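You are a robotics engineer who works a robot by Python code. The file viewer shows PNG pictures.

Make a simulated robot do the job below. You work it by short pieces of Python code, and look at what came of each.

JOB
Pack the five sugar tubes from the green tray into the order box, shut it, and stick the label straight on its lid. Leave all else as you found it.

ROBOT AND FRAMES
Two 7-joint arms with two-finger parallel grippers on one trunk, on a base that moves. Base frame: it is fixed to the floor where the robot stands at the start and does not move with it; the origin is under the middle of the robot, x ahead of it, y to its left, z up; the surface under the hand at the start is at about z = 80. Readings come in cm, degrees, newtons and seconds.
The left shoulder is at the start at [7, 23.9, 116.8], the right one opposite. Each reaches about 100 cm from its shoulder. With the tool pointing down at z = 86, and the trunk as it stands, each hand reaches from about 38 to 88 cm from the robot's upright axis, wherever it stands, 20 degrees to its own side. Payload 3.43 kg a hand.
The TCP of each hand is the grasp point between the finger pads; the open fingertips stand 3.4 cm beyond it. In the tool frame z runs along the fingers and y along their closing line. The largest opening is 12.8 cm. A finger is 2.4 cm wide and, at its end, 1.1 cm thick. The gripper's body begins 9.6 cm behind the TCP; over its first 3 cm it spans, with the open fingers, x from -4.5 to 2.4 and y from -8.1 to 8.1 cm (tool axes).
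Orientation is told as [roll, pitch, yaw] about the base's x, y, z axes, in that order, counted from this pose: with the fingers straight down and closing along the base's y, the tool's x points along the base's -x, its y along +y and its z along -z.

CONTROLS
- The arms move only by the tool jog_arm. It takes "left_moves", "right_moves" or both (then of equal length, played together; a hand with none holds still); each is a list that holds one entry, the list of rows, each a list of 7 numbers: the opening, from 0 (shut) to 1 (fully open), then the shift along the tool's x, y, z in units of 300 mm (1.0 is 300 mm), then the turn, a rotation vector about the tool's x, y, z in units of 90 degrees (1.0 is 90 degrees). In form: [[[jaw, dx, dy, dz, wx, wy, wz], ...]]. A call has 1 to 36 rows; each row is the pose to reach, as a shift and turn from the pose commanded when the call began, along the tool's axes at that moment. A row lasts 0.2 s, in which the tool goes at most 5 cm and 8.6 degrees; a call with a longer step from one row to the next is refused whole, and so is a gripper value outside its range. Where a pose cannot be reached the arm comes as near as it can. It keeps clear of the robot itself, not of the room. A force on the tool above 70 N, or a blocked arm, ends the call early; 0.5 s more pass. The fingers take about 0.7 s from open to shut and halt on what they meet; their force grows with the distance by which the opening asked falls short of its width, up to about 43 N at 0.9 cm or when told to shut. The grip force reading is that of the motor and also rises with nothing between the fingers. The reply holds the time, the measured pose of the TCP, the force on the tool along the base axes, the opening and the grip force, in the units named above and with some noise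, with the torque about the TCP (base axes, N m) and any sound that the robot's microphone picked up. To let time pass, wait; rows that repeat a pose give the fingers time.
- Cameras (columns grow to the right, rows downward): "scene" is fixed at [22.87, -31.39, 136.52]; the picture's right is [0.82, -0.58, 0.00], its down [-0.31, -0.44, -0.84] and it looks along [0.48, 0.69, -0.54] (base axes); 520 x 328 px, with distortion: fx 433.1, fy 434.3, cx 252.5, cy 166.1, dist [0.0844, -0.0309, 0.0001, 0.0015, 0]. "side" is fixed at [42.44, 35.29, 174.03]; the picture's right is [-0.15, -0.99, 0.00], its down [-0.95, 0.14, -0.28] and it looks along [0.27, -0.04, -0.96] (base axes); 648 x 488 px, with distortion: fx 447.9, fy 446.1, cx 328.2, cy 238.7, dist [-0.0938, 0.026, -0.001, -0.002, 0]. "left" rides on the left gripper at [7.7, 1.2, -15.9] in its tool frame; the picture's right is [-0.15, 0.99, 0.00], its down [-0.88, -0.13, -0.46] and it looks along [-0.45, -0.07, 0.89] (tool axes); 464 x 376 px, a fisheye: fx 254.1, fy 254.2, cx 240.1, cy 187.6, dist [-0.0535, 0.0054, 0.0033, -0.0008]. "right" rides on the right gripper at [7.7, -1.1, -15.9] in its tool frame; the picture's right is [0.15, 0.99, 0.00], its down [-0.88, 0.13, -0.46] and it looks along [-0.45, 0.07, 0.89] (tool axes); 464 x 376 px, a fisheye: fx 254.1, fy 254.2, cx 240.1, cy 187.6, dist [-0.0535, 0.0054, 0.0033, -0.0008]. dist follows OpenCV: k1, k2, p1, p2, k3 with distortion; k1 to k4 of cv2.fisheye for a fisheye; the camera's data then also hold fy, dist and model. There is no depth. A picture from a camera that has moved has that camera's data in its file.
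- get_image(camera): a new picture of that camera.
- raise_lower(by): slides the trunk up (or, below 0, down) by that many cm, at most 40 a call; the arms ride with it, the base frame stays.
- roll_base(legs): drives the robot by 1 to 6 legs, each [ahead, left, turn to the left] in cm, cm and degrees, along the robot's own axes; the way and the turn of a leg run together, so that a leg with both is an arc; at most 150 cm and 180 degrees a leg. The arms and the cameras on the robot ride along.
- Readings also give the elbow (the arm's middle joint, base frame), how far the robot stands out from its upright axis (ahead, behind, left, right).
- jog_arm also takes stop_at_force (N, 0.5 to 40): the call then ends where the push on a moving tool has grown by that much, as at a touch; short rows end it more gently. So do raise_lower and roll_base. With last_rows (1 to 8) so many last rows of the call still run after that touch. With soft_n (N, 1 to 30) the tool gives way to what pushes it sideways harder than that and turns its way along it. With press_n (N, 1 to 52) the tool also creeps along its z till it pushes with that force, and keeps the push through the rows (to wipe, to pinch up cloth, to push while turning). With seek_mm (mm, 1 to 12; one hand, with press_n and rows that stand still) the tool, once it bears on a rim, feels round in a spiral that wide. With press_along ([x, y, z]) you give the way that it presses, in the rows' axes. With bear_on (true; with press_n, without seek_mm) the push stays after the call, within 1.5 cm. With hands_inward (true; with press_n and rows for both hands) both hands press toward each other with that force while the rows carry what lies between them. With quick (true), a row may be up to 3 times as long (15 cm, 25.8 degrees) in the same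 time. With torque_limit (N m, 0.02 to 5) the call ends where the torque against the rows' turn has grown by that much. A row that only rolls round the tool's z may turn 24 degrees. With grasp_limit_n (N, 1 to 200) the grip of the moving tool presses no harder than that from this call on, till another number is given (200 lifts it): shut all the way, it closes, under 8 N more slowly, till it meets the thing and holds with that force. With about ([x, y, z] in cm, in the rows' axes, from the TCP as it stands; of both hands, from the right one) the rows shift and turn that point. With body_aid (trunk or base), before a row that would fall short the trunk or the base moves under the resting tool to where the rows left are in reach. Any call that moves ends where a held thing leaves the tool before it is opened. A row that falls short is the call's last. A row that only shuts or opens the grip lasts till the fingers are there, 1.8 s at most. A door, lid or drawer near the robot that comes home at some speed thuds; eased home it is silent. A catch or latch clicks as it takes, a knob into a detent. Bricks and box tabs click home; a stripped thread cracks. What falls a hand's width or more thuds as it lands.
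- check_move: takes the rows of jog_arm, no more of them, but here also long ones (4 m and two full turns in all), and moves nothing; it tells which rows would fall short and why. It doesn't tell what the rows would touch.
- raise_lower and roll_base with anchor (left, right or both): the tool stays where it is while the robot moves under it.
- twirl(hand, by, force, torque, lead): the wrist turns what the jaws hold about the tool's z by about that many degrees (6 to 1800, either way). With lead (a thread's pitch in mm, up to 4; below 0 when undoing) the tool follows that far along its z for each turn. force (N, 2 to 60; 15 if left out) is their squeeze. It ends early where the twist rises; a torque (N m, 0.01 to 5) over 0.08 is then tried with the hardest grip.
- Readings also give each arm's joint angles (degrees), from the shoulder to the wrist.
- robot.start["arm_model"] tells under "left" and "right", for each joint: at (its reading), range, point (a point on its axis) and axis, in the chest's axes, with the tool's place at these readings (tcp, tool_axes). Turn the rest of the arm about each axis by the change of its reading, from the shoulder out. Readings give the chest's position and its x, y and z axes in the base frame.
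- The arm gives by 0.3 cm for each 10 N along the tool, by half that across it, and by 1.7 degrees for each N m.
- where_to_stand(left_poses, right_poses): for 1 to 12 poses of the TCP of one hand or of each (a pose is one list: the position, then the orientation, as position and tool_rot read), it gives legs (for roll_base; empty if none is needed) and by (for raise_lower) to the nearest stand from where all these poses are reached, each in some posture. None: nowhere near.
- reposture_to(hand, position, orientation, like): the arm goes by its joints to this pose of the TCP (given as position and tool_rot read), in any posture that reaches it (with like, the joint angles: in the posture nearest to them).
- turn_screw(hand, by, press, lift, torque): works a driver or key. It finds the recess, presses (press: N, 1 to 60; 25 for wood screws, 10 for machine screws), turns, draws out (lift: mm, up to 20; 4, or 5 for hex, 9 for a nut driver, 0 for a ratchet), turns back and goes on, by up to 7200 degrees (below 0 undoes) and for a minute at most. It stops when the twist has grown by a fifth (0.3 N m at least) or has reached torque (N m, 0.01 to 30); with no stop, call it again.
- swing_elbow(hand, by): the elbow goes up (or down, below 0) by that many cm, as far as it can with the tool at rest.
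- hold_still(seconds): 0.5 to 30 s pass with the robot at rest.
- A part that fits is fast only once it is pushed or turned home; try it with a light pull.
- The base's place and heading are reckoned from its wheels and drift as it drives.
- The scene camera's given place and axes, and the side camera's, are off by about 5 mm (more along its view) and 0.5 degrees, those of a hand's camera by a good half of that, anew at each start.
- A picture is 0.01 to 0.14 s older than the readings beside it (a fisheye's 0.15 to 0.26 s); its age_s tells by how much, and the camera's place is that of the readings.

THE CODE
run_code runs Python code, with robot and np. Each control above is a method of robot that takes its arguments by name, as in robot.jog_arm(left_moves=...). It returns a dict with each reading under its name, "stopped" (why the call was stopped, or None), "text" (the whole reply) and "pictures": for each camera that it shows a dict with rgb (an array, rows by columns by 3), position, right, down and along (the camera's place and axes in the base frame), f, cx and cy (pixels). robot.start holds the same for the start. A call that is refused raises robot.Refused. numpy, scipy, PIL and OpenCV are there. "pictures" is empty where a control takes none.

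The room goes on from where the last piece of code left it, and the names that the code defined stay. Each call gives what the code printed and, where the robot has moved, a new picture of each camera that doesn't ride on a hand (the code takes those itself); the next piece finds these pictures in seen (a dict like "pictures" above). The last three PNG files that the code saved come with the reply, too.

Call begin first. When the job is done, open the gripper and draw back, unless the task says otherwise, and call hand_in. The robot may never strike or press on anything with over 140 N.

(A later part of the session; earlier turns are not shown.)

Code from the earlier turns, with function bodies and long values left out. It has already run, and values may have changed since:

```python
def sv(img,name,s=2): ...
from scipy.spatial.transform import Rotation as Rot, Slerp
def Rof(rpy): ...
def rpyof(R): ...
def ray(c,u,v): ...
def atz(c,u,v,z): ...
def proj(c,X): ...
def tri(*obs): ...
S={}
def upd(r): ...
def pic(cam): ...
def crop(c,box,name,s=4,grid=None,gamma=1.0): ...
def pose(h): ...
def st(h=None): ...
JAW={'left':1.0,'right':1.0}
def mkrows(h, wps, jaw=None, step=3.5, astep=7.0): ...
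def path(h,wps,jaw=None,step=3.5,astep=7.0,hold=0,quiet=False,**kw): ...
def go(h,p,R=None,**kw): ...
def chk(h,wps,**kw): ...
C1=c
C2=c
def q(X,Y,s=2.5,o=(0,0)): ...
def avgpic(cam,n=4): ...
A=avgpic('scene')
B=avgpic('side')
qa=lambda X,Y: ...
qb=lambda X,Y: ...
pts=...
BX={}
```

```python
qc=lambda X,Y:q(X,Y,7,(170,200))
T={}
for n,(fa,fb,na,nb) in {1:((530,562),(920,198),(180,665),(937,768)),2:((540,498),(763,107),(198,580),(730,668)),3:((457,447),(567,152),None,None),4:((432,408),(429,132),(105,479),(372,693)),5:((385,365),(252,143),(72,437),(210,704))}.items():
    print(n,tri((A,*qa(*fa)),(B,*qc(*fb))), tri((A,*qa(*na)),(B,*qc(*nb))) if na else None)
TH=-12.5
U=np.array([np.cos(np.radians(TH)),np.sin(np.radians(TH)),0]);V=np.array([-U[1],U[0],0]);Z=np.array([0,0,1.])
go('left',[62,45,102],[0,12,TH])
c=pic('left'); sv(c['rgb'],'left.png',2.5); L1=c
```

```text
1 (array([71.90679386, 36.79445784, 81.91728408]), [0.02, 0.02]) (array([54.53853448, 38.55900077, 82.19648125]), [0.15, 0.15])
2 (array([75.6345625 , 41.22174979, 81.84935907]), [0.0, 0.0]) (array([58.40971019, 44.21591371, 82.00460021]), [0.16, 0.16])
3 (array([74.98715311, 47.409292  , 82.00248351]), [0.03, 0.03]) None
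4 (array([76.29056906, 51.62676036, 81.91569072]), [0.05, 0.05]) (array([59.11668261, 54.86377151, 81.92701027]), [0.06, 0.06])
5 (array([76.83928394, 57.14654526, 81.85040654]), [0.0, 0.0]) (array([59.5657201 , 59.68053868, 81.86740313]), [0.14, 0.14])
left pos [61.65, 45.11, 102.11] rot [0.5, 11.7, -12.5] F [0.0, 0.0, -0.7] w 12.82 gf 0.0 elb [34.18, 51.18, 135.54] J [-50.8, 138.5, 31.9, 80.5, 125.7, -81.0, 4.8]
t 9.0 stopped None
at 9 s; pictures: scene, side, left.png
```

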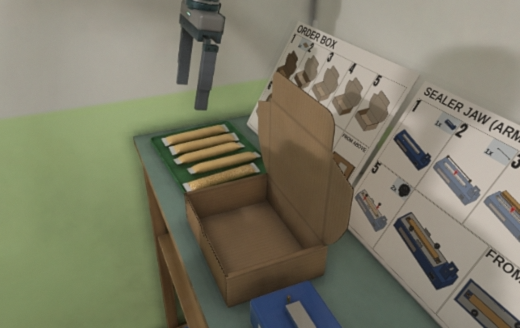

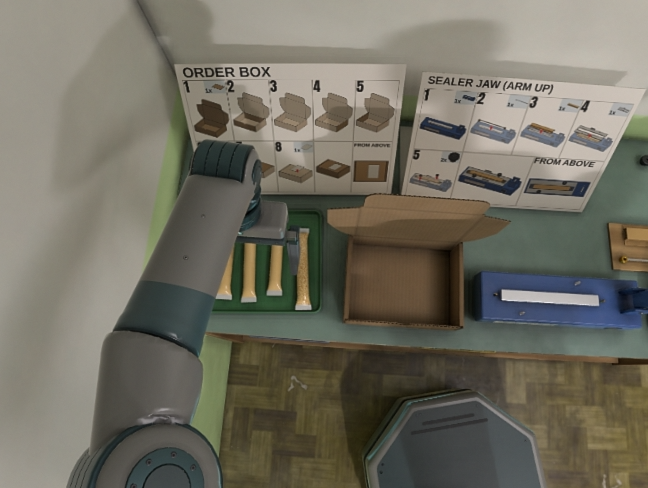

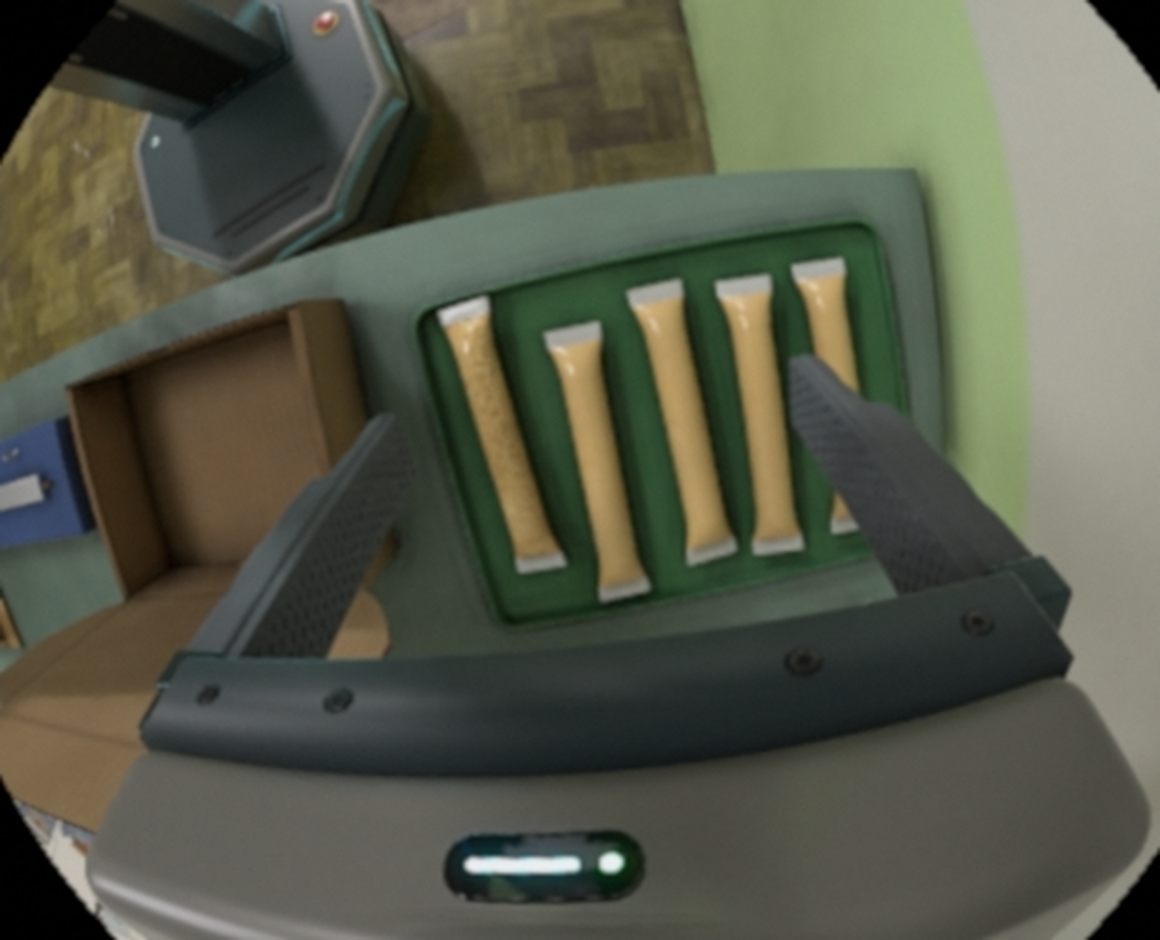

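```python
ends={1:((541,569),(463,303)),2:((625,596),(572,327)),3:((712,557),(655,286)),4:((778,550),(743,279)),5:((850,529),(818,262))}
for n,(f,nr) in ends.items():
    a=atz(L1,*q(*f),81.7);b=atz(L1,*q(*nr),81.7); d=a-b
    print(n,a.round(2),b.round(2),((a+b)/2).round(2),np.linalg.norm(d).round(2),np.degrees(np.arctan2(d[1],d[0])).round(1))
    T[n]=((a+b)/2,np.degrees(np.arctan2(d[1],d[0])))
print(atz(L1,*q(66,386),87.0),atz(L1,*q(303,301),87.0),atz(L1,*q(916,170),80))
BC=(BX['FL']+BX['FR']+BX['BL']+BX['BR'])/4; print(BC)
def Rplace(sign,tilt):
    return Rot.from_rotvec(-V*np.radians(tilt)).as_matrix()@Rof([0,0,TH+90*sign])
for sg in (1,-1):
    print(Rplace(sg,25).round(2))
    chk('left',[([63,37.7,84],[0,0,-6]),([63,37.7,98],[0,0,-6]),([50,30,98],[0,0,-12+45*sg]),(BC*[1,1,0]+[0,0,98]-5*U,Rplace(sg,25)),(BC*[1,1,0]+[0,0,84]+3*U,Rplace(sg,25))])
```

```text
1 [71.97 36.56 81.7 ] [54.42 38.55 81.7 ] [63.2  37.55 81.7 ] 17.66 -6.5
2 [75.7  41.03 81.7 ] [58.28 44.14 81.7 ] [66.99 42.58 81.7 ] 17.69 -10.1
3 [75.08 47.29 81.7 ] [57.71 49.59 81.7 ] [66.39 48.44 81.7 ] 17.52 -7.6
4 [76.25 51.58 81.7 ] [59.02 54.75 81.7 ] [67.64 53.16 81.7 ] 17.52 -10.4
5 [76.74 56.76 81.7 ] [59.43 59.69 81.7 ] [68.08 58.23 81.7 ] 17.55 -9.6
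[45.83223884  8.38586435 87.        ] [50.77577379 31.13723332 87.        ] [55.31996707 69.85417172 80.        ]
[56.71585434 17.82056032 87.12023981]
[[-0.22 -0.88  0.41]
 [-0.98  0.2  -0.09]
 [-0.   -0.42 -0.91]]
left hand would fall short: row 12, 13 (row 12: joint 1, 7 at its end (1 is at the shoulder); short by 5.4 cm and 1.0 degrees; another posture of the arm reaches the last pose; with body_aid the robot looks for a place from which the rows are in reach)
[[ 0.22  0.88  0.41]
 [ 0.98 -0.2  -0.09]
 [-0.    0.42 -0.91]]
left hand would fall short: row 14 (row 14: joint 1, 2 at its end (1 is at the shoulder); short by 3.2 cm and 0.0 degrees; another posture of the arm reaches the last pose; with body_aid the robot looks for a place from which the rows are in reach)
at 9 s; pictures: scene, side
```

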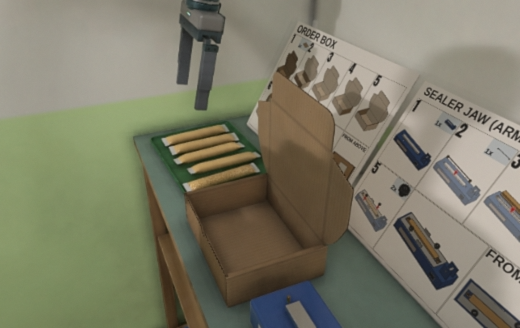

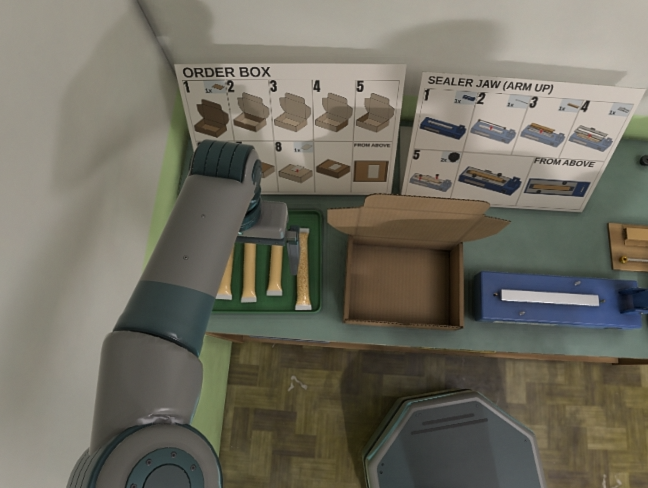

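```python
from scipy.optimize import least_squares
AM=robot.start['arm_model']
def fk(h,J,chest=None,full=False):
    m=AM[h]; R=np.eye(3); t=np.zeros(3); pts=[]
    for i in range(7):
        p=np.array(m['point'][i]); a=np.array(m['axis'][i]); a=a/np.linalg.norm(a)
        pts.append(R@p+t)
        Ri=Rot.from_rotvec(a*np.radians(J[i]-m['at'][i])).as_matrix()
        t=R@(p-Ri@p)+t; R=R@Ri
    cp=np.array(S['chest position']) if chest is None else chest[0]; CA=np.array(S['chest axes']).T if chest is None else chest[1]
    P_=CA@(R@np.array(m['tcp'])+t)+cp; RR=CA@R@np.array(m['tool_axes']).T
    if full: return P_,RR,[CA@x+cp for x in pts]
    return P_,RR
for h in('left','right'):
    p,R,pts_=fk(h,S[h+'_joint angles'],full=True); print(p.round(2),rpyof(R).round(1),pts_[3].round(1),S[h+'_position'],S[h+'_tool_rot'],S[h+'_elbow'])
def ik(h,p,R,J0,chest=None,w=0.002):
    rg=np.array(AM[h]['range']); J0=np.clip(np.array(J0,float),rg[:,0]+1.01,rg[:,1]-1.01)
    def f(J):
        a,b=fk(h,J,chest); return np.r_[a-p,np.degrees(Rot.from_matrix(b@R.T).as_rotvec())*.3,w*(J-J0)]
    s=least_squares(f,J0,bounds=(rg[:,0]+1,rg[:,1]-1),max_nfev=60)
    return s.x,np.linalg.norm(s.fun[:6])
def margin(h,J):
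    rg=np.array(AM[h]['range']); return np.min(np.minimum(J-rg[:,0],rg[:,1]-J))
def sols(h,p,R,n=25,chest=None,seed=0):
    rng=np.random.default_rng(seed); rg=np.array(AM[h]['range']); out=[]
    for i in range(n):
        J,e=ik(h,np.array(p,float),R,rng.uniform(rg[:,0],rg[:,1]),chest)
        if e<.3: out.append((margin(h,J),J))
    out.sort(key=lambda x:-x[0]); return out
def show(h,p,R,n=25,k=6,chest=None):
    for m,J in sols(h,p,R,n,chest)[:k]: print(round(m),J.round(0),fk(h,J,chest,full=True)[2][3].round(0))
print('pick');show('left',[67,50,84],Rof([0,0,-10]))
for sg in(1,-1):
    print('place',sg);show('left',BC*[1,1,0]+[0,0,84]+3*U,Rplace(sg,25))
```

```text
[ 61.27  44.94 102.52] [  0.6  11.6 -12.5] [ 34.4  50.8 135.7] [61.65, 45.11, 102.11] [0.5, 11.7, -12.5] [34.18, 51.18, 135.54]
[ 34.49 -45.04 123.47] [ -0.    9.7 -12.3] [ 12.4 -63.2 133.7] [34.93, -44.97, 123.47] [-0.2, 9.9, -12.2] [12.62, -63.08, 134.04]
pick
18 [  93.   -5.  111.   71. -100.  -71.  -73.] [ 50.  23. 118.]
17 [ 61.  50. -51.  71.  67. -98.   3.] [ 34.  55. 104.]
16 [ 71.  -6.  71.  71. 114.  99. 110.] [ 48.  22. 104.]
8 [  53.   43.  -31.   71.   54. -107.   -2.] [ 34.  52. 100.]
3 [  50.   39.  -21.   71.   45. -112.   -6.] [35. 50. 97.]
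1 [ 109.    7.  146.   71. -139.  -49.  -59.] [ 48.  31. 128.]
place 1
24 [  88.   42. -107.  120. -125.   66.  -15.] [ 41.  50. 115.]
24 [  82.   44.  -99.  120. -126.   71.  -19.] [ 40.  51. 112.]
24 [  55.   41.  -64.  120. -133.   90.  -35.] [36. 49. 98.]
16 [  44.   35.  -48.  120. -138.   99.  -44.] [34. 46. 92.]
1 [  98.   39. -120.  120.   55.  -58.  171.] [ 42.  49. 120.]
1 [ 114.   27. -145.  120.   51.  -40. -171.] [ 44.  41. 130.]
place -1
21 [ 51.  39. -57. 120.  45. -94. -38.] [35. 48. 96.]
21 [  64.   43.  -76.  120. -130.   84.  151.] [ 37.  51. 103.]
5 [  33.   23.  -30.  120.   31. -110.  -60.] [31. 39. 85.]
3 [  32.   21.  -27.  120.   29. -112.  -62.] [31. 38. 84.]
1 [  31.   17.  -24.  120. -155.  114.  113.] [30. 35. 83.]
1 [ 114.   27. -145.  120. -129.   40. -171.] [ 44.  41. 130.]
at 9 s; pictures: none, as the robot has not moved
```

```python
go('left',[60,42,100],[0,-5,TH],jaw=0.32)
r=upd(robot.swing_elbow(hand='left',by=-22)); print(r['text'])
chk('left',[([63,37.7,84],[0,0,-6]),([63,37.7,98],[0,0,-6]),([52,30,98],[0,0,-12-45]),(BC*[1,1,0]+[0,0,98]-5*U,Rplace(-1,25)),(BC*[1,1,0]+[0,0,84]+3*U,Rplace(-1,25))])
```

```text
left pos [60.11, 42.07, 100.08] rot [-0.2, -4.9, -12.5] F [-0.1, -0.7, -0.4] w 4.12 gf 0.2 elb [29.07, 55.71, 135.74] J [-43.6, 130.4, 30.1, 100.0, 114.7, -61.7, 17.7]
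t 10.0 stopped None
clock: 11.4
left_position: [60.14, 42.12, 100.07]
left_tool_rot: [-0.3, -4.9, -12.5]
left_wrist_force: [-0.1, 0.9, -0.3]
left_ft_torque: [0.04, -0.03, 0.0]
left_gripper_width: 4.12
left_grasp_force: 0.2
left_joint angles: [-62.5, 119.8, 62.0, 100.0, 100.7, -79.5, 23.7]
left_elbow: [29.03, 59.52, 126.62]
left hand out of reach, approached as far as the arm can: row 1
right_position: [34.96, -44.93, 123.51]
right_tool_rot: [-0.2, 9.9, -12.2]
right_wrist_force: [0.4, -0.9, 0.6]
right_ft_torque: [-0.01, 0.04, 0.03]
right_gripper_width: 12.81
right_grasp_force: 0.1
right_joint angles: [169.5, 68.5, -135.7, 112.3, -47.8, 115.5, -125.8]
right_elbow: [12.62, -63.08, 134.04]
trunk travel left (down, up): [-64.8, 29.2]
robot x, y, heading: [-0.32, 0.11, -0.1]
stands out: [64.2, 29.9, 67.9, 71.3]
chest position: [0.35, 0.02, 116.74]
chest axes: [[1.0, 0.0, -0.003], [0.0, 1.0, -0.0001], [0.003, 0.0001, 1.0]]
left hand would fall short: row 14 (row 14: joint 1, 2 at its end (1 is at the shoulder); short by 3.5 cm and 0.0 degrees; another posture of the arm reaches the last pose; with body_aid the robot looks for a place from which the rows are in reach)
at 11 s; pictures: scene, side
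```

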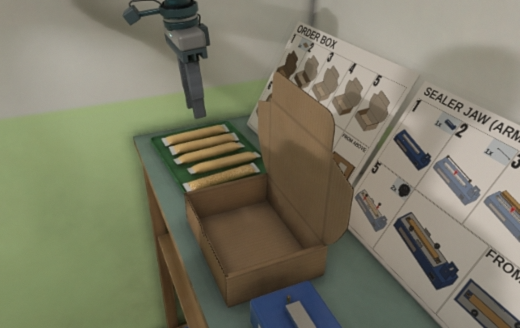

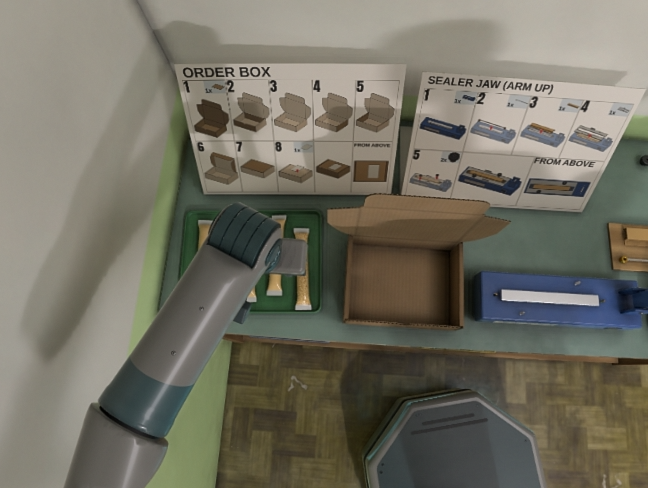

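```python
J0=np.array(S['left_joint angles'])
for tgt in ([38,48,108],[45,45,108]):
    Ja,e=ik('left',np.array(tgt,float),Rof([0,-10,TH]),J0)
    Jb,e2=ik('left',np.array(tgt,float),Rof([0,-10,TH]),[75,60,-75,110,80,-80,24])
    print(Ja.round(),Jb.round(),e,e2)
    for t in np.linspace(0,1,7):
        p,R,pts_=fk('left',Ja+(Jb-Ja)*t,full=True); print(p.round(),rpyof(R).round(),pts_[3].round(),pts_[5].round())
print(atz(L1,*q(683,5),0),atz(L1,*q(714,170),0),atz(C2,*q(1042,100),0),atz(C2,*q(1017,370),0))
```

```text
[ -49.   88.   77.  129.  103. -103.   27.] [  88.   92.  -61.  129.  103. -102.   27.] 0.0005859501063790509 0.00039897066617086306
[ 38.  48. 108.] [ -0. -10. -13.] [  9.  67. 118.] [ 34.  49. 131.]
[ 38.  47. 108.] [ -0. -10. -13.] [  9.  67. 118.] [ 34.  48. 131.]
[ 39.  47. 108.] [  0. -10. -14.] [ 10.  67. 118.] [ 35.  48. 131.]
[ 39.  47. 108.] [  1. -10. -14.] [ 10.  67. 118.] [ 35.  48. 132.]
[ 39.  47. 108.] [  1. -10. -14.] [  9.  67. 119.] [ 35.  48. 132.]
[ 38.  48. 108.] [  1. -10. -13.] [  9.  67. 119.] [ 34.  48. 132.]
[ 38.  48. 108.] [  0. -10. -13.] [  8.  67. 118.] [ 34.  49. 131.]
[-49.  99.  70. 123. 101. -95.  29.] [  90.   81.  -64.  123.   99. -103.   31.] 0.00046033713931264585 0.0003725846796408791
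[ 45.  45. 108.] [ -0. -10. -13.] [ 15.  66. 122.] [ 41.  46. 131.]
[ 43.  48. 108.] [  0. -10.  -8.] [ 12.  66. 122.] [ 39.  48. 132.]
[ 42.  50. 108.] [ -1. -10.  -5.] [ 10.  66. 120.] [ 38.  50. 131.]
[ 42.  50. 107.] [ -3. -10.  -4.] [ 10.  67. 118.] [ 38.  51. 130.]
[ 42.  48. 106.] [ -4. -10.  -6.] [ 12.  66. 116.] [ 38.  50. 129.]
[ 44.  46. 107.] [ -3. -10.  -9.] [ 14.  66. 116.] [ 40.  49. 130.]
[ 45.  45. 108.] [ -0. -10. -13.] [ 17.  66. 118.] [ 41.  46. 131.]
[ 3.36913554e+00  8.23969754e+01 -1.42108547e-14] [40.04500989 73.74961537  0.        ] [-25.99764587  87.33573353   0.        ] [53.9884789  70.52152729  0.        ]
at 11 s; pictures: none, as the robot has not moved
```

```python
go('left',[43,42,108],[0,-10,TH]); print(S['stands out'])
J0=np.array(S['left_joint angles'])
Jb,e2=ik('left',np.array([43,42,108.]),Rof([0,-10,TH]),[90,70,-70,125,99,-100,30]); print(Jb.round(),e2)
for t in np.linspace(0,1,7):
    p,R,pts_=fk('left',J0+(Jb-J0)*t,full=True); print(p.round(),rpyof(R).round(),pts_[3].round(),pts_[5].round())
```

```text
left pos [42.95, 41.88, 108.19] rot [0.0, -9.9, -12.4] F [0.6, 0.6, 0.1] w 4.12 gf 0.1 elb [14.39, 65.37, 125.07] J [-31.3, 101.4, 51.9, 129.1, 104.4, -90.9, 35.4]
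t 13.8 stopped None
[45.9, 29.9, 73.4, 71.3]
[  93.   80.  -67.  128.  101. -102.   37.] 0.0001491971753333144
[ 42.  42. 108.] [  0. -10. -13.] [ 14.  65. 125.] [ 38.  43. 132.]
[ 41.  45. 108.] [ -0. -11.  -7.] [ 11.  66. 124.] [ 37.  46. 132.]
[ 40.  46. 108.] [ -2. -11.  -4.] [  9.  67. 121.] [ 35.  48. 131.]
[ 40.  46. 107.] [ -4. -11.  -4.] [  9.  67. 119.] [ 36.  48. 130.]
[ 41.  45. 106.] [ -5. -11.  -5.] [ 11.  67. 117.] [ 36.  47. 129.]
[ 42.  43. 107.] [ -4. -11.  -9.] [ 14.  66. 117.] [ 38.  46. 130.]
[ 43.  42. 108.] [ -0. -10. -13.] [ 17.  65. 119.] [ 39.  43. 131.]
at 14 s; pictures: scene, side
```

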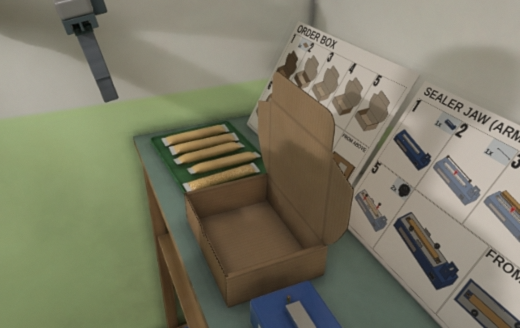

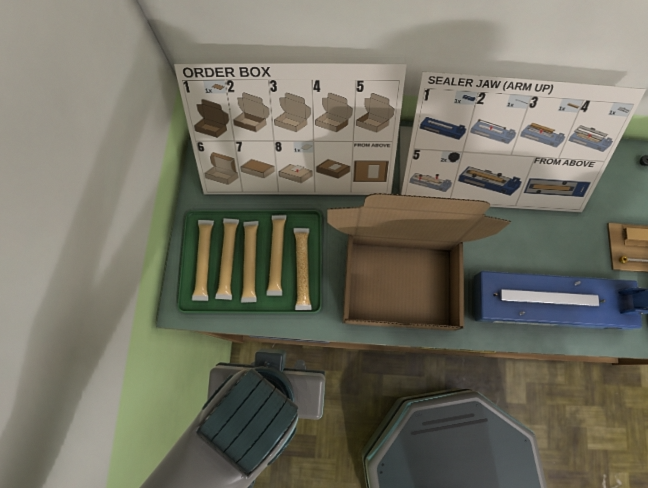

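```python
REF={'scene':avgpic('scene'),'side':avgpic('side')}
r=upd(robot.reposture_to(hand='left',position=[43,42,108],orientation=[0,-10,TH],like=[float(x) for x in Jb])); st('left')
chk('left',[([63,37.7,100],[0,0,-6]),([63,37.7,84],[0,0,-6]),([63,37.7,98],[0,0,-6]),([52,30,98],[0,0,-12-45]),(BC*[1,1,0]+[0,0,98]-5*U,Rplace(-1,25)),(BC*[1,1,0]+[0,0,84]+3*U,Rplace(-1,25))])
```

```text
left pos [43.01, 41.96, 107.98] rot [-0.3, -9.9, -12.4] F [-0.2, 0.2, 0.4] w 4.12 gf 0.1 elb [17.46, 65.65, 118.07] J [85.7, 79.8, -58.3, 129.1, 101.2, -103.6, 38.0]
t 20.6 stopped None
every row is in reach
at 21 s; pictures: scene, side
```

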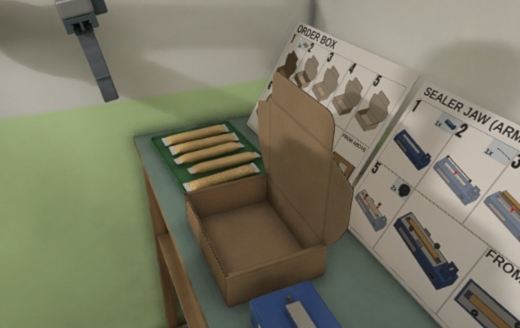

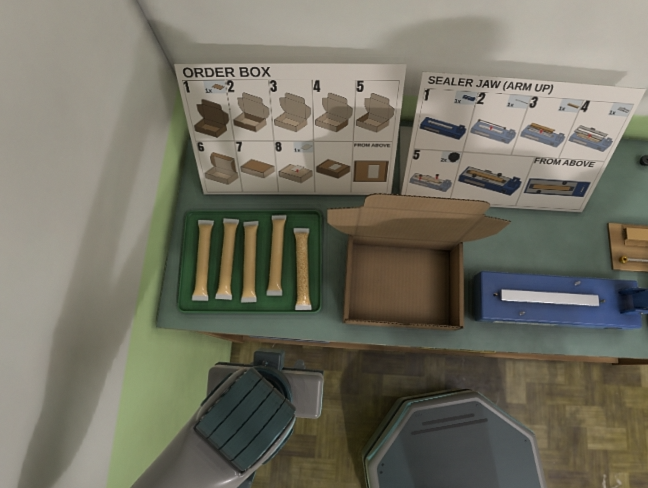

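```python
def hover(n,z=89):
    c,y=T[n]; return np.array([c[0],c[1],z]),[0,0,y]
p,o=hover(1)
path('left',[(p+[0,0,10],o),(p,o)],jaw=0.30,hold=1)
c=pic('left'); sv(c['rgb'],'left.png',2.5); L2=c
```

```text
left pos [63.03, 37.29, 88.94] rot [0.3, -0.1, -6.8] F [-1.4, 0.4, 0.2] w 3.83 gf 0.0 elb [34.77, 56.01, 110.32] J [75.4, 52.8, -73.6, 93.9, 81.2, -95.2, 32.7]
t 23.2 stopped None
at 23 s; pictures: scene, side, left.png
```

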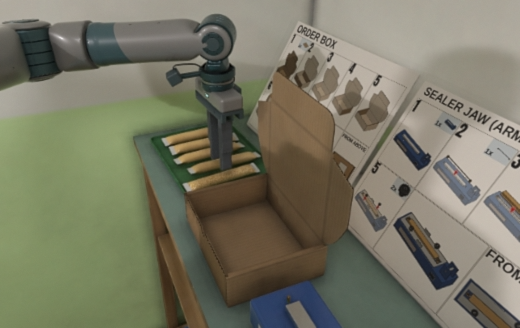

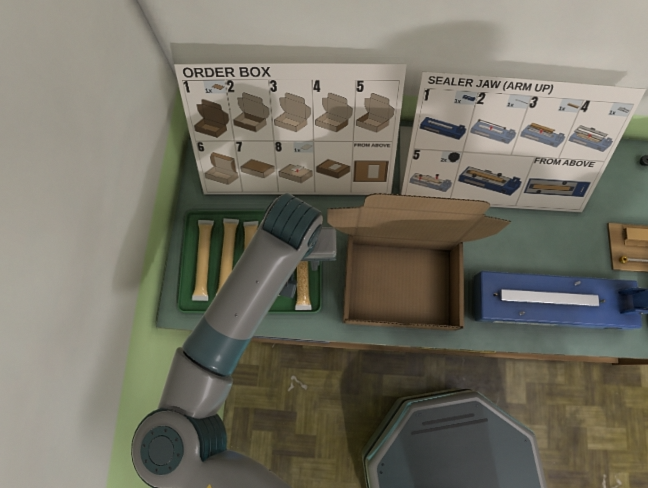

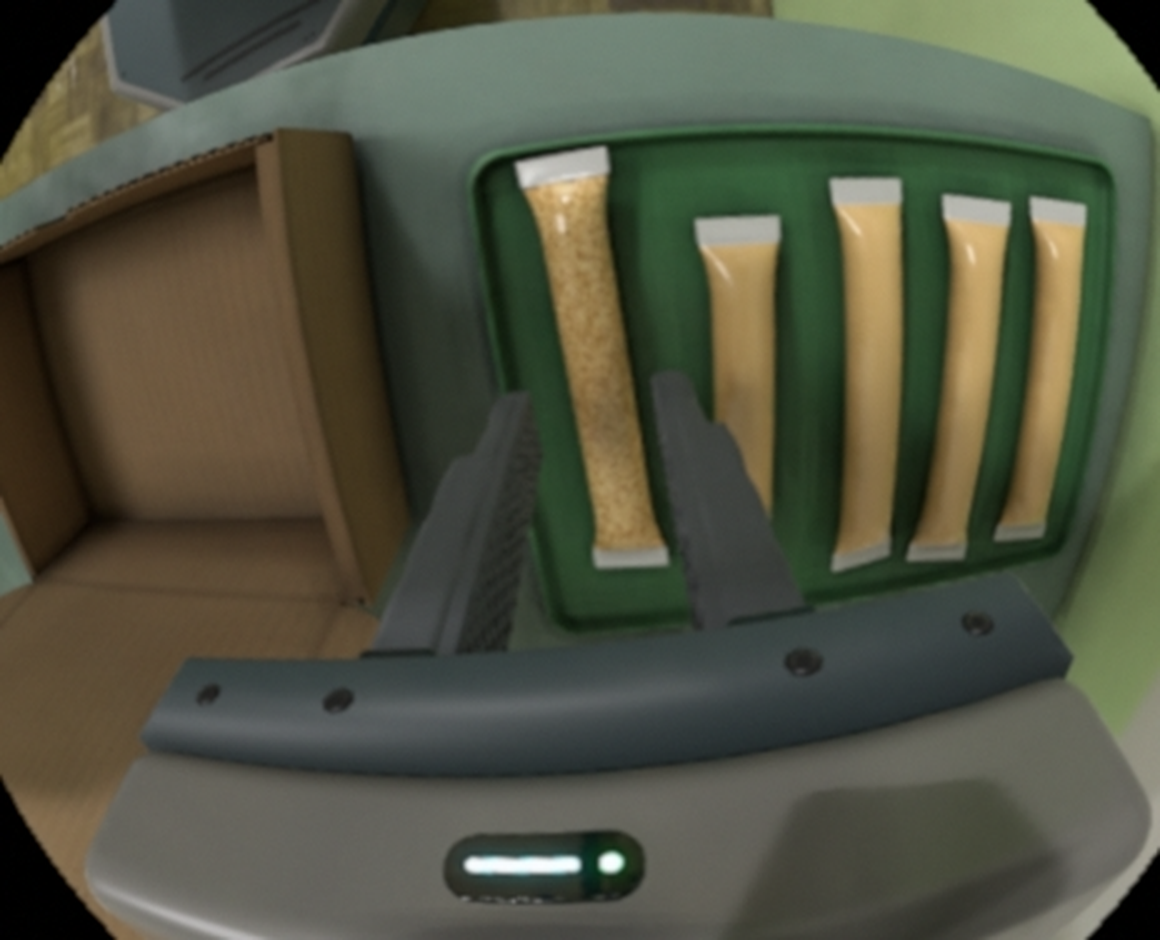

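```python
ends={1:((631,566),(561,154)),2:(None,(738,217)),3:((862,563),(866,180)),4:((936,558),(977,199)),5:((1020,539),(1058,201))}
for n,(f,nr) in ends.items():
    print(n,atz(L2,*q(*f),81.7).round(2) if f else None,atz(L2,*q(*nr),81.7).round(2))
def grip(h,j,n=1,**kw):
    r=upd(robot.jog_arm(**{h+'_moves':[[[j,0,0,0,0,0,0]]*n]},**kw)); JAW[h]=j; st(h); return r
p,o=hover(1,84.3)
go('left',p,o,step=1.0,stop_at_force=5)
grip('left',0.0,grasp_limit_n=8)
go('left',p+[0,0,12],o,step=2)
c=pic('left'); sv(c['rgb'],'left.png',2)
```

```text
1 [72.01 36.37 81.7 ] [54.49 38.24 81.7 ]
2 None [58.3  43.85 81.7 ]
3 [75.16 47.17 81.7 ] [57.7  49.25 81.7 ]
4 [76.28 51.4  81.7 ] [59.   54.45 81.7 ]
5 [76.95 57.01 81.7 ] [59.39 59.34 81.7 ]
left pos [63.27, 37.94, 84.37] rot [0.2, 0.1, -6.3] F [0.2, -1.5, 0.0] w 3.83 gf 0.1 elb [34.15, 56.22, 107.83] J [71.4, 52.4, -74.3, 91.9, 78.5, -91.0, 31.5]
t 25.5 stopped None
left pos [63.31, 37.95, 84.41] rot [0.0, -0.2, -6.2] F [-0.4, -0.7, 0.5] w 2.29 gf 9.9 elb [34.15, 56.22, 107.83] J [71.3, 52.5, -74.1, 91.8, 78.6, -90.9, 31.4]
t 27.4 stopped None
left pos [63.17, 37.38, 96.23] rot [0.0, -0.1, -6.2] F [0.6, -0.3, -0.3] w 2.29 gf 10.4 elb [35.34, 55.71, 113.21] J [80.5, 52.3, -70.4, 93.6, 84.7, -102.1, 33.5]
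t 29.0 stopped None
at 29 s; pictures: scene, side, left.png
```

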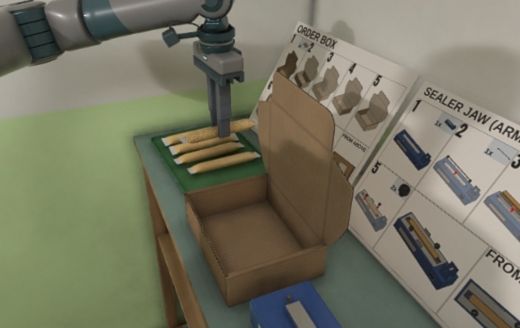

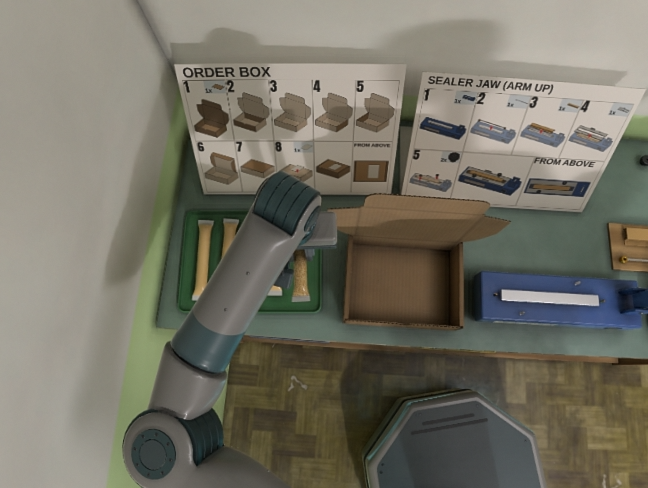

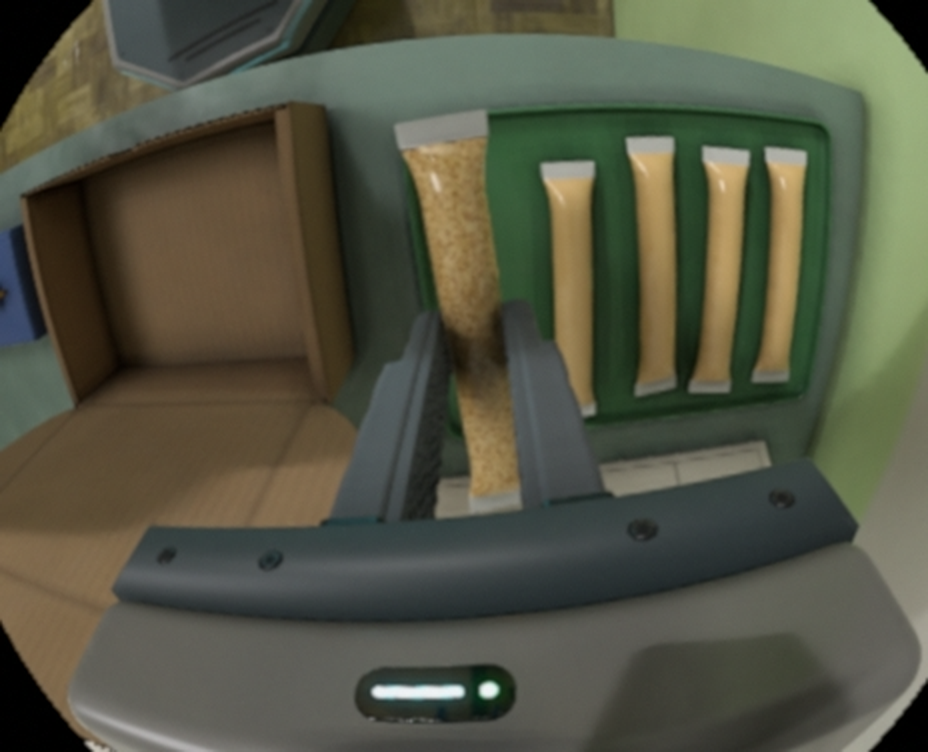

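```python
CMD={}
def cpose(h):
    p,R=pose(h)
    if h in CMD:
        cp,cR=CMD[h]; rv=Rot.from_matrix(cR.T@R).as_rotvec()
        if np.linalg.norm(cp-p)<0.9 and np.degrees(np.linalg.norm(rv))<2.5:
            return cp+(p-cp)*.25, cR@Rot.from_rotvec(rv*.25).as_matrix()
    return p,R
def mkrows(h,wps,jaw=None,step=3.5,astep=7.0):
    global LASTP
    p0,Rs=cpose(h); rows=[]; pp,Rp=p0,Rs; j=JAW[h] if jaw is None else jaw
    for w in wps:
        p=np.array(w[0],float); R=w[1] if w[1] is not None else Rp
        if np.array(R).shape==(3,): R=Rof(R)
        if len(w)>2: j=w[2]
        rv=Rot.from_matrix(Rp.T@R).as_rotvec()
        n=max(1,int(np.ceil(max(np.linalg.norm(p-pp)/step,np.degrees(np.linalg.norm(rv))/astep)-1e-6)))
        for i in range(1,n+1):
            q_=pp+(p-pp)*i/n; Q=Rp@Rot.from_rotvec(rv*i/n).as_matrix()
            rows.append([float(j)]+list(map(float,Rs.T@(q_-p0)/30))+list(map(float,np.degrees(Rot.from_matrix(Rs.T@Q).as_rotvec())/90)))
        pp,Rp=p,R
    LASTP=(pp,Rp)
    return rows,j
def path(h,wps,jaw=None,step=3.5,astep=7.0,hold=0,quiet=False,**kw):
    rows,j=mkrows(h,wps,jaw,step,astep); rows+= [rows[-1]]*hold; lp=LASTP
    assert len(rows)<=36,len(rows)
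    r=upd(robot.jog_arm(**{h+'_moves':[rows]},**kw)); JAW[h]=j
    extra=[l for l in r['text'].split('\n') if any(s in l.lower() for s in('sound','heard','short','click','thud','microph','reach'))]
    if r['stopped'] is None and not any('reach' in l for l in extra): CMD[h]=lp
    else: CMD.pop(h,None)
    if not quiet or r['stopped']: st(h)
    if extra: print(extra)
    return r
def Bp(u,v,z): return np.array([BC[0],BC[1],0])+u*U+v*V+z*Z
def toB(p):
    d=np.array(p)-[BC[0],BC[1],0]; return np.array([d@U,d@V,d[2]]).round(2)
def tcp_for(pt,R,d): return np.array(pt)-R[:,2]*d
R=Rplace(-1,25)
path('left',[(Bp(-5,18,97),[0,0,-20]),(Bp(-5,8,97),Rplace(-1,10)),(tcp_for(Bp(3,0,90),R,2.65),R)],hold=1)
c=pic('left'); sv(c['rgb'],'left.png',2)
```

```text
left pos [58.87, 17.52, 92.37] rot [24.6, -0.1, -102.8] F [0.5, -0.3, 0.3] w 2.29 gf 10.8 elb [38.8, 51.93, 108.42] J [74.5, 44.5, -74.4, 124.6, 61.2, -89.0, -26.5]
t 33.4 stopped None
at 33 s; pictures: scene, side, left.png
```

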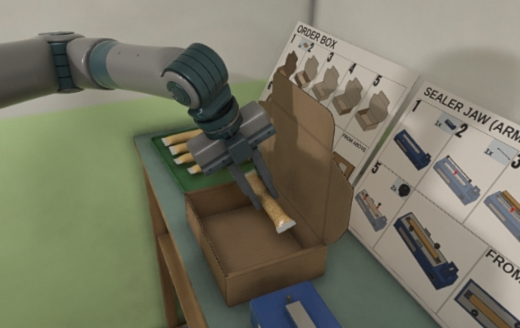

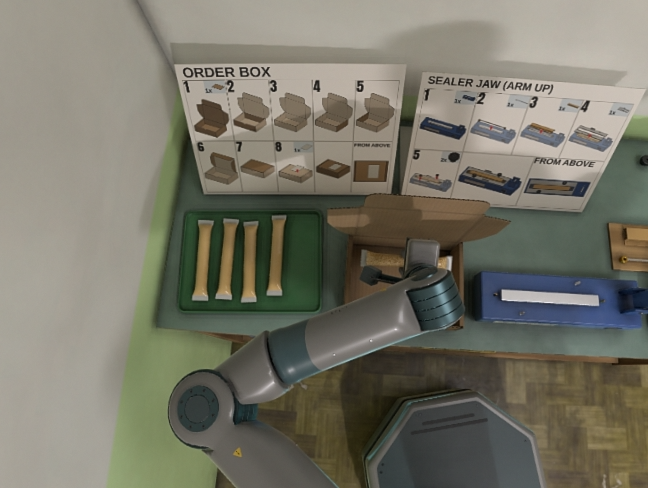

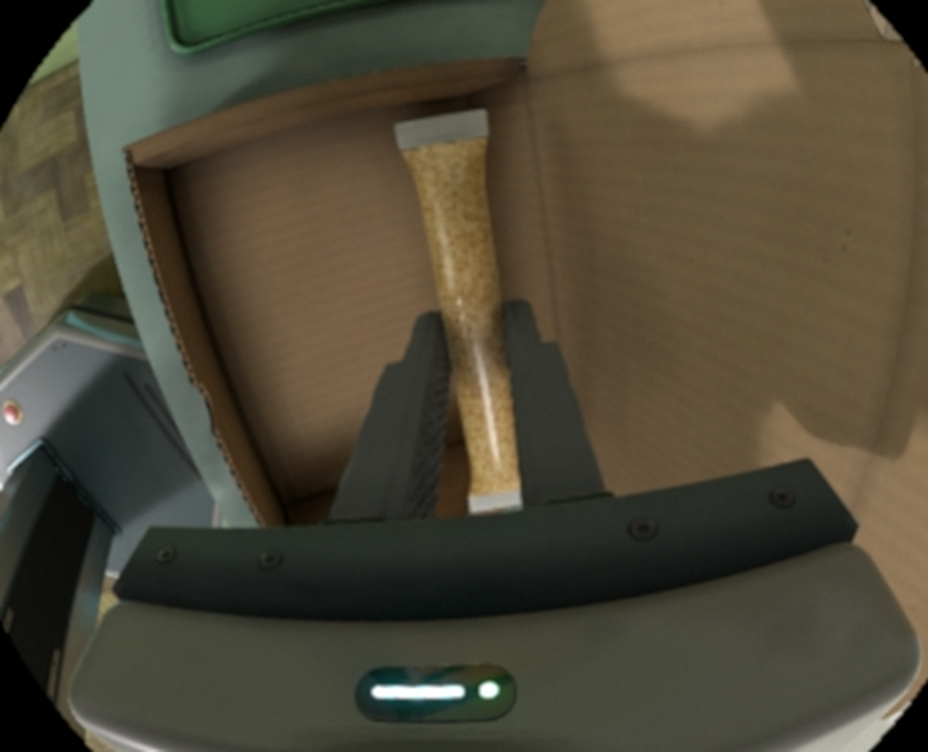

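```python
path('left',[(tcp_for(Bp(4,0,85),R,2.65),R)],step=2,quiet=True)
path('left',[(tcp_for(Bp(5.0,0,82.4),R,2.65),R)],step=.6,stop_at_force=4)
grip('left',0.235,n=2)
p,_=cpose('left')
path('left',[(p-R[:,2]*4,R),(tcp_for(Bp(0,0,92),R,2.65),R)],step=1.5)
c=pic('left'); sv(c['rgb'],'left.png',2)
```

```text
left pos [60.31, 16.98, 84.92] rot [24.9, 0.2, -102.9] F [-0.4, -0.2, -1.2] w 2.29 gf 10.6 elb [38.44, 50.9, 104.83] J [68.5, 43.0, -78.9, 119.8, 52.4, -82.6, -27.6]
t 36.1 stopped None
left pos [60.32, 16.95, 84.93] rot [24.9, 0.2, -102.3] F [-0.3, 0.3, -0.5] w 2.96 gf 0.0 elb [38.53, 50.66, 104.76] J [68.5, 42.8, -78.8, 119.7, 52.3, -82.9, -27.0]
t 36.8 stopped None
left pos [55.68, 18.12, 94.5] rot [24.9, 0.2, -102.3] F [0.4, -0.8, 1.3] w 2.96 gf 0.0 elb [38.08, 52.71, 109.98] J [76.1, 46.2, -73.2, 130.6, 63.4, -92.2, -22.5]
t 39.0 stopped None
at 39 s; pictures: scene, side, left.png
```

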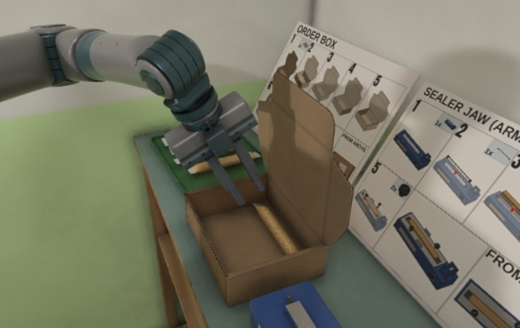

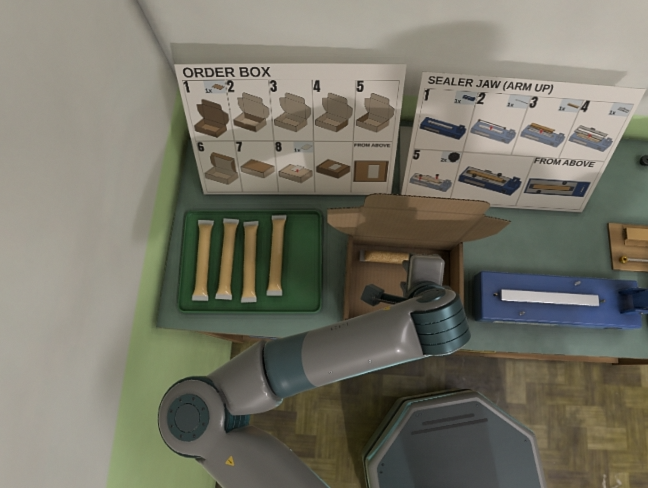

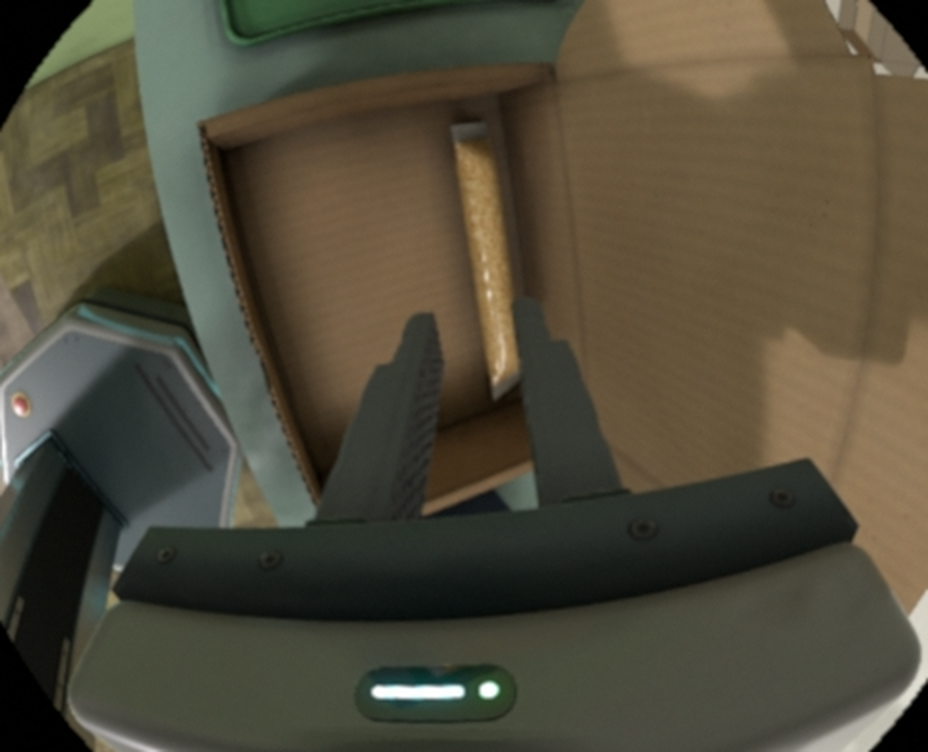

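```python
print(toB(atz(c,*q(468,124,2),81.6)),toB(atz(c,*q(508,390,2),81.6)))
def pick(n):
    p,o=hover(n,97)
    path('left',[(Bp(-5,6,97),Rplace(-1,10)),(Bp(-5,18,97),[0,0,-20]),(p,o)],jaw=0.30,quiet=True)
    p,o=hover(n,88); go('left',p,o,step=2.5,hold=1)
    p,o=hover(n,84.3); go('left',p,o,step=1.0,stop_at_force=5)
    assert S['stopped'] is None
    grip('left',0.0,grasp_limit_n=8)
    go('left',p+[0,0,12.5],o,step=2)
    assert 1.9<S['left_gripper_width']<2.7
def place(u,z,tilt,v=0):
    R=Rplace(-1,tilt)
    path('left',[(Bp(-5,18,97),[0,0,-20]),(Bp(-5,8,97),Rplace(-1,min(tilt,10))),(tcp_for(Bp(u-1,v,90),R,2.65),R)],quiet=True)
    path('left',[(tcp_for(Bp(u-.5,v,z+2.5),R,2.65),R)],step=2,quiet=True)
    path('left',[(tcp_for(Bp(u,v,z),R,2.65),R)],step=.6,stop_at_force=4)
    grip('left',0.235,n=2)
    p,_=cpose('left')
    path('left',[(p-R[:,2]*4,R),(tcp_for(Bp(-2,0,93),R,2.65),R)],step=1.5)
pick(2)
c=pic('left'); sv(c['rgb'],'a.png',1.5)
place(2.4,82.1,15)
c=pic('left'); sv(c['rgb'],'left.png',2)
```

```text
[ 5.4   8.78 81.6 ] [ 5.43 -8.85 81.6 ]
left pos [66.95, 42.55, 87.87] rot [-0.1, 0.3, -10.4] F [-0.3, -0.4, 1.0] w 3.87 gf 0.1 elb [35.54, 55.31, 109.87] J [75.8, 51.5, -73.2, 81.0, 80.5, -94.1, 17.4]
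t 44.6 stopped None
left pos [67.11, 42.69, 84.17] rot [-0.1, 0.1, -10.0] F [-0.2, -0.4, -0.4] w 3.87 gf 0.1 elb [35.54, 55.13, 108.07] J [72.6, 50.9, -73.5, 79.6, 78.9, -90.8, 17.1]
t 46.5 stopped None
left pos [67.07, 42.72, 84.19] rot [-0.2, 0.1, -10.0] F [0.3, 0.1, 0.6] w 2.25 gf 9.5 elb [35.52, 55.32, 107.88] J [72.5, 51.0, -73.4, 79.6, 78.9, -90.8, 17.0]
t 47.8 stopped None
left pos [66.96, 42.66, 96.69] rot [-0.2, 0.1, -10.1] F [0.2, 0.6, 0.3] w 2.25 gf 9.4 elb [36.18, 55.25, 113.61] J [82.7, 51.3, -70.7, 80.9, 83.4, -102.7, 18.2]
t 49.8 stopped None
left pos [58.42, 17.57, 84.63] rot [15.1, 0.3, -102.5] F [0.1, -0.6, 0.2] w 2.25 gf 9.0 elb [39.1, 50.14, 105.33] J [69.7, 41.8, -78.2, 117.1, 62.3, -87.7, -29.8]
t 56.7 stopped None
left pos [58.44, 17.56, 84.65] rot [15.0, 0.3, -102.5] F [-0.3, 0.5, -0.3] w 2.97 gf 0.1 elb [39.1, 50.14, 105.33] J [69.7, 41.7, -78.1, 117.0, 62.4, -87.8, -29.8]
t 57.5 stopped None
left pos [54.11, 18.49, 95.72] rot [15.0, -0.1, -102.6] F [-0.9, -0.2, 0.2] w 2.97 gf 0.2 elb [39.28, 52.02, 111.42] J [79.1, 44.8, -72.5, 126.6, 75.4, -96.3, -24.1]
t 60.0 stopped None
at 60 s; pictures: scene, side, a.png, left.png
```

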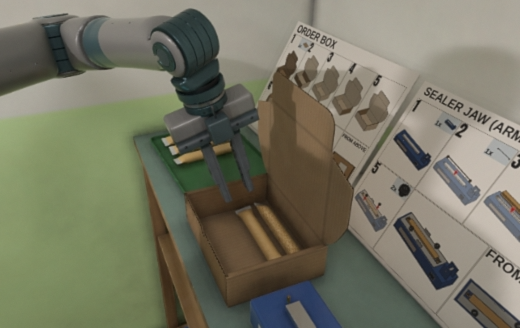

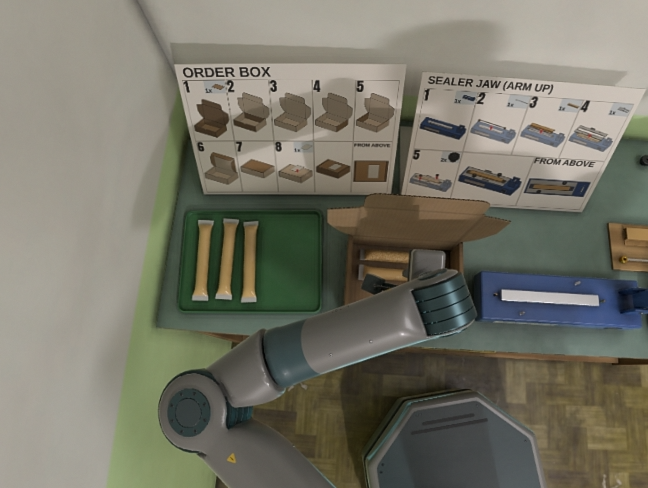

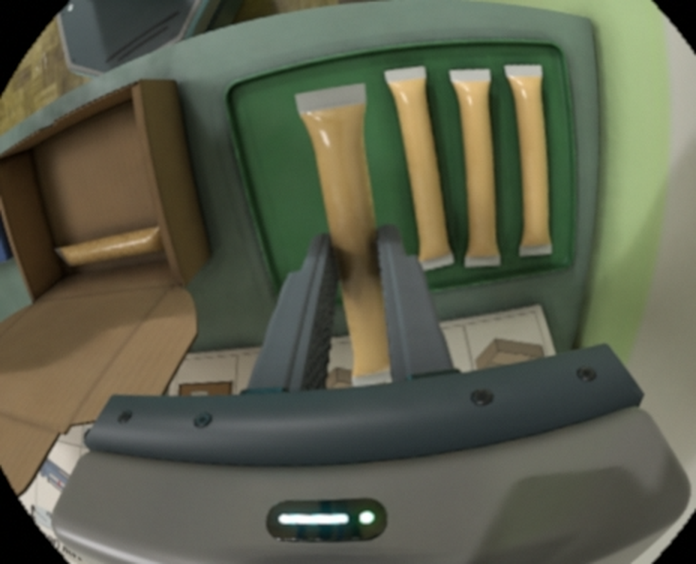

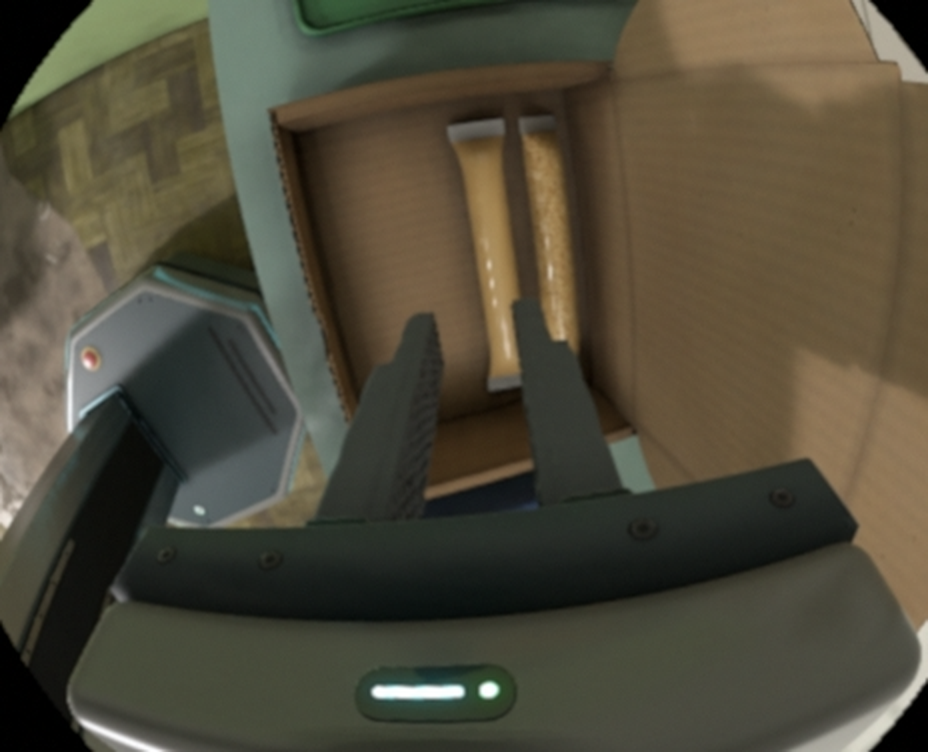

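```python
def place(u,z,tilt,v=0,sweep=0):
    R=Rplace(-1,tilt)
    path('left',[(Bp(-5,18,97),[0,0,-20]),(Bp(-5,8,97),Rplace(-1,min(tilt,10))),(tcp_for(Bp(u-sweep-.5,v,90),R,2.65),R)],quiet=True)
    path('left',[(tcp_for(Bp(u-sweep,v,z+2.5),R,2.65),R)],step=2,quiet=True)
    path('left',[(tcp_for(Bp(u-sweep,v,z),R,2.65),R),(tcp_for(Bp(u,v,z),R,2.65),R)],step=.4,stop_at_force=4)
    grip('left',0.235,n=2)
    p,_=cpose('left')
    path('left',[(p-R[:,2]*4,R),(tcp_for(Bp(-2,0,93),R,2.65),R)],step=1.5)
T[3]=(T[3][0]+[0,-.12,0],T[3][1]);T[4]=(T[4][0]+[0,-.12,0],T[4][1])
pick(3)
c=pic('left'); sv(c['rgb'],'a.png',1.5)
place(-0.2,81.9,5,sweep=2)
c=pic('left'); sv(c['rgb'],'left.png',2)
```

```text
left pos [66.34, 48.33, 87.84] rot [0.1, 0.0, -7.6] F [-0.3, 0.6, 0.2] w 3.87 gf 0.1 elb [33.5, 57.23, 110.2] J [73.6, 54.8, -70.3, 77.4, 79.4, -93.8, 13.1]
t 65.5 stopped None
left pos [66.37, 48.41, 84.5] rot [0.1, -0.1, -7.6] F [-0.3, 0.8, -0.3] w 3.87 gf 0.1 elb [33.24, 56.93, 108.93] J [71.2, 54.4, -71.9, 76.2, 78.8, -89.7, 12.5]
t 67.4 stopped None
left pos [66.4, 48.41, 84.49] rot [0.1, 0.1, -7.6] F [0.1, 0.0, -0.7] w 2.25 gf 9.8 elb [33.34, 56.61, 109.06] J [71.2, 54.2, -71.9, 75.9, 78.8, -89.9, 12.3]
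t 68.7 stopped None
left pos [66.46, 48.18, 96.84] rot [0.1, 0.1, -7.6] F [-0.6, -1.2, -0.1] w 2.25 gf 9.4 elb [34.21, 57.21, 114.07] J [83.0, 54.7, -70.8, 77.5, 82.9, -102.2, 13.7]
t 70.6 stopped None
left pos [56.25, 17.92, 84.64] rot [5.0, -0.2, -102.5] F [-0.1, -0.5, -0.5] w 2.25 gf 9.7 elb [40.09, 49.15, 105.72] J [71.1, 40.3, -77.9, 113.6, 72.5, -92.5, -31.6]
t 79.2 stopped None
left pos [56.28, 17.89, 84.66] rot [5.1, 0.3, -102.4] F [0.4, -0.3, -0.2] w 2.96 gf 0.0 elb [40.31, 49.12, 106.06] J [71.3, 40.1, -78.1, 113.7, 72.1, -92.8, -31.3]
t 80.0 stopped None
left pos [54.48, 18.29, 95.75] rot [5.0, -0.1, -102.6] F [-0.5, 0.1, -0.4] w 2.96 gf 0.0 elb [40.8, 50.01, 111.98] J [80.1, 41.3, -71.9, 118.4, 84.2, -101.2, -27.6]
t 82.1 stopped None
at 82 s; pictures: scene, side, a.png, left.png
```

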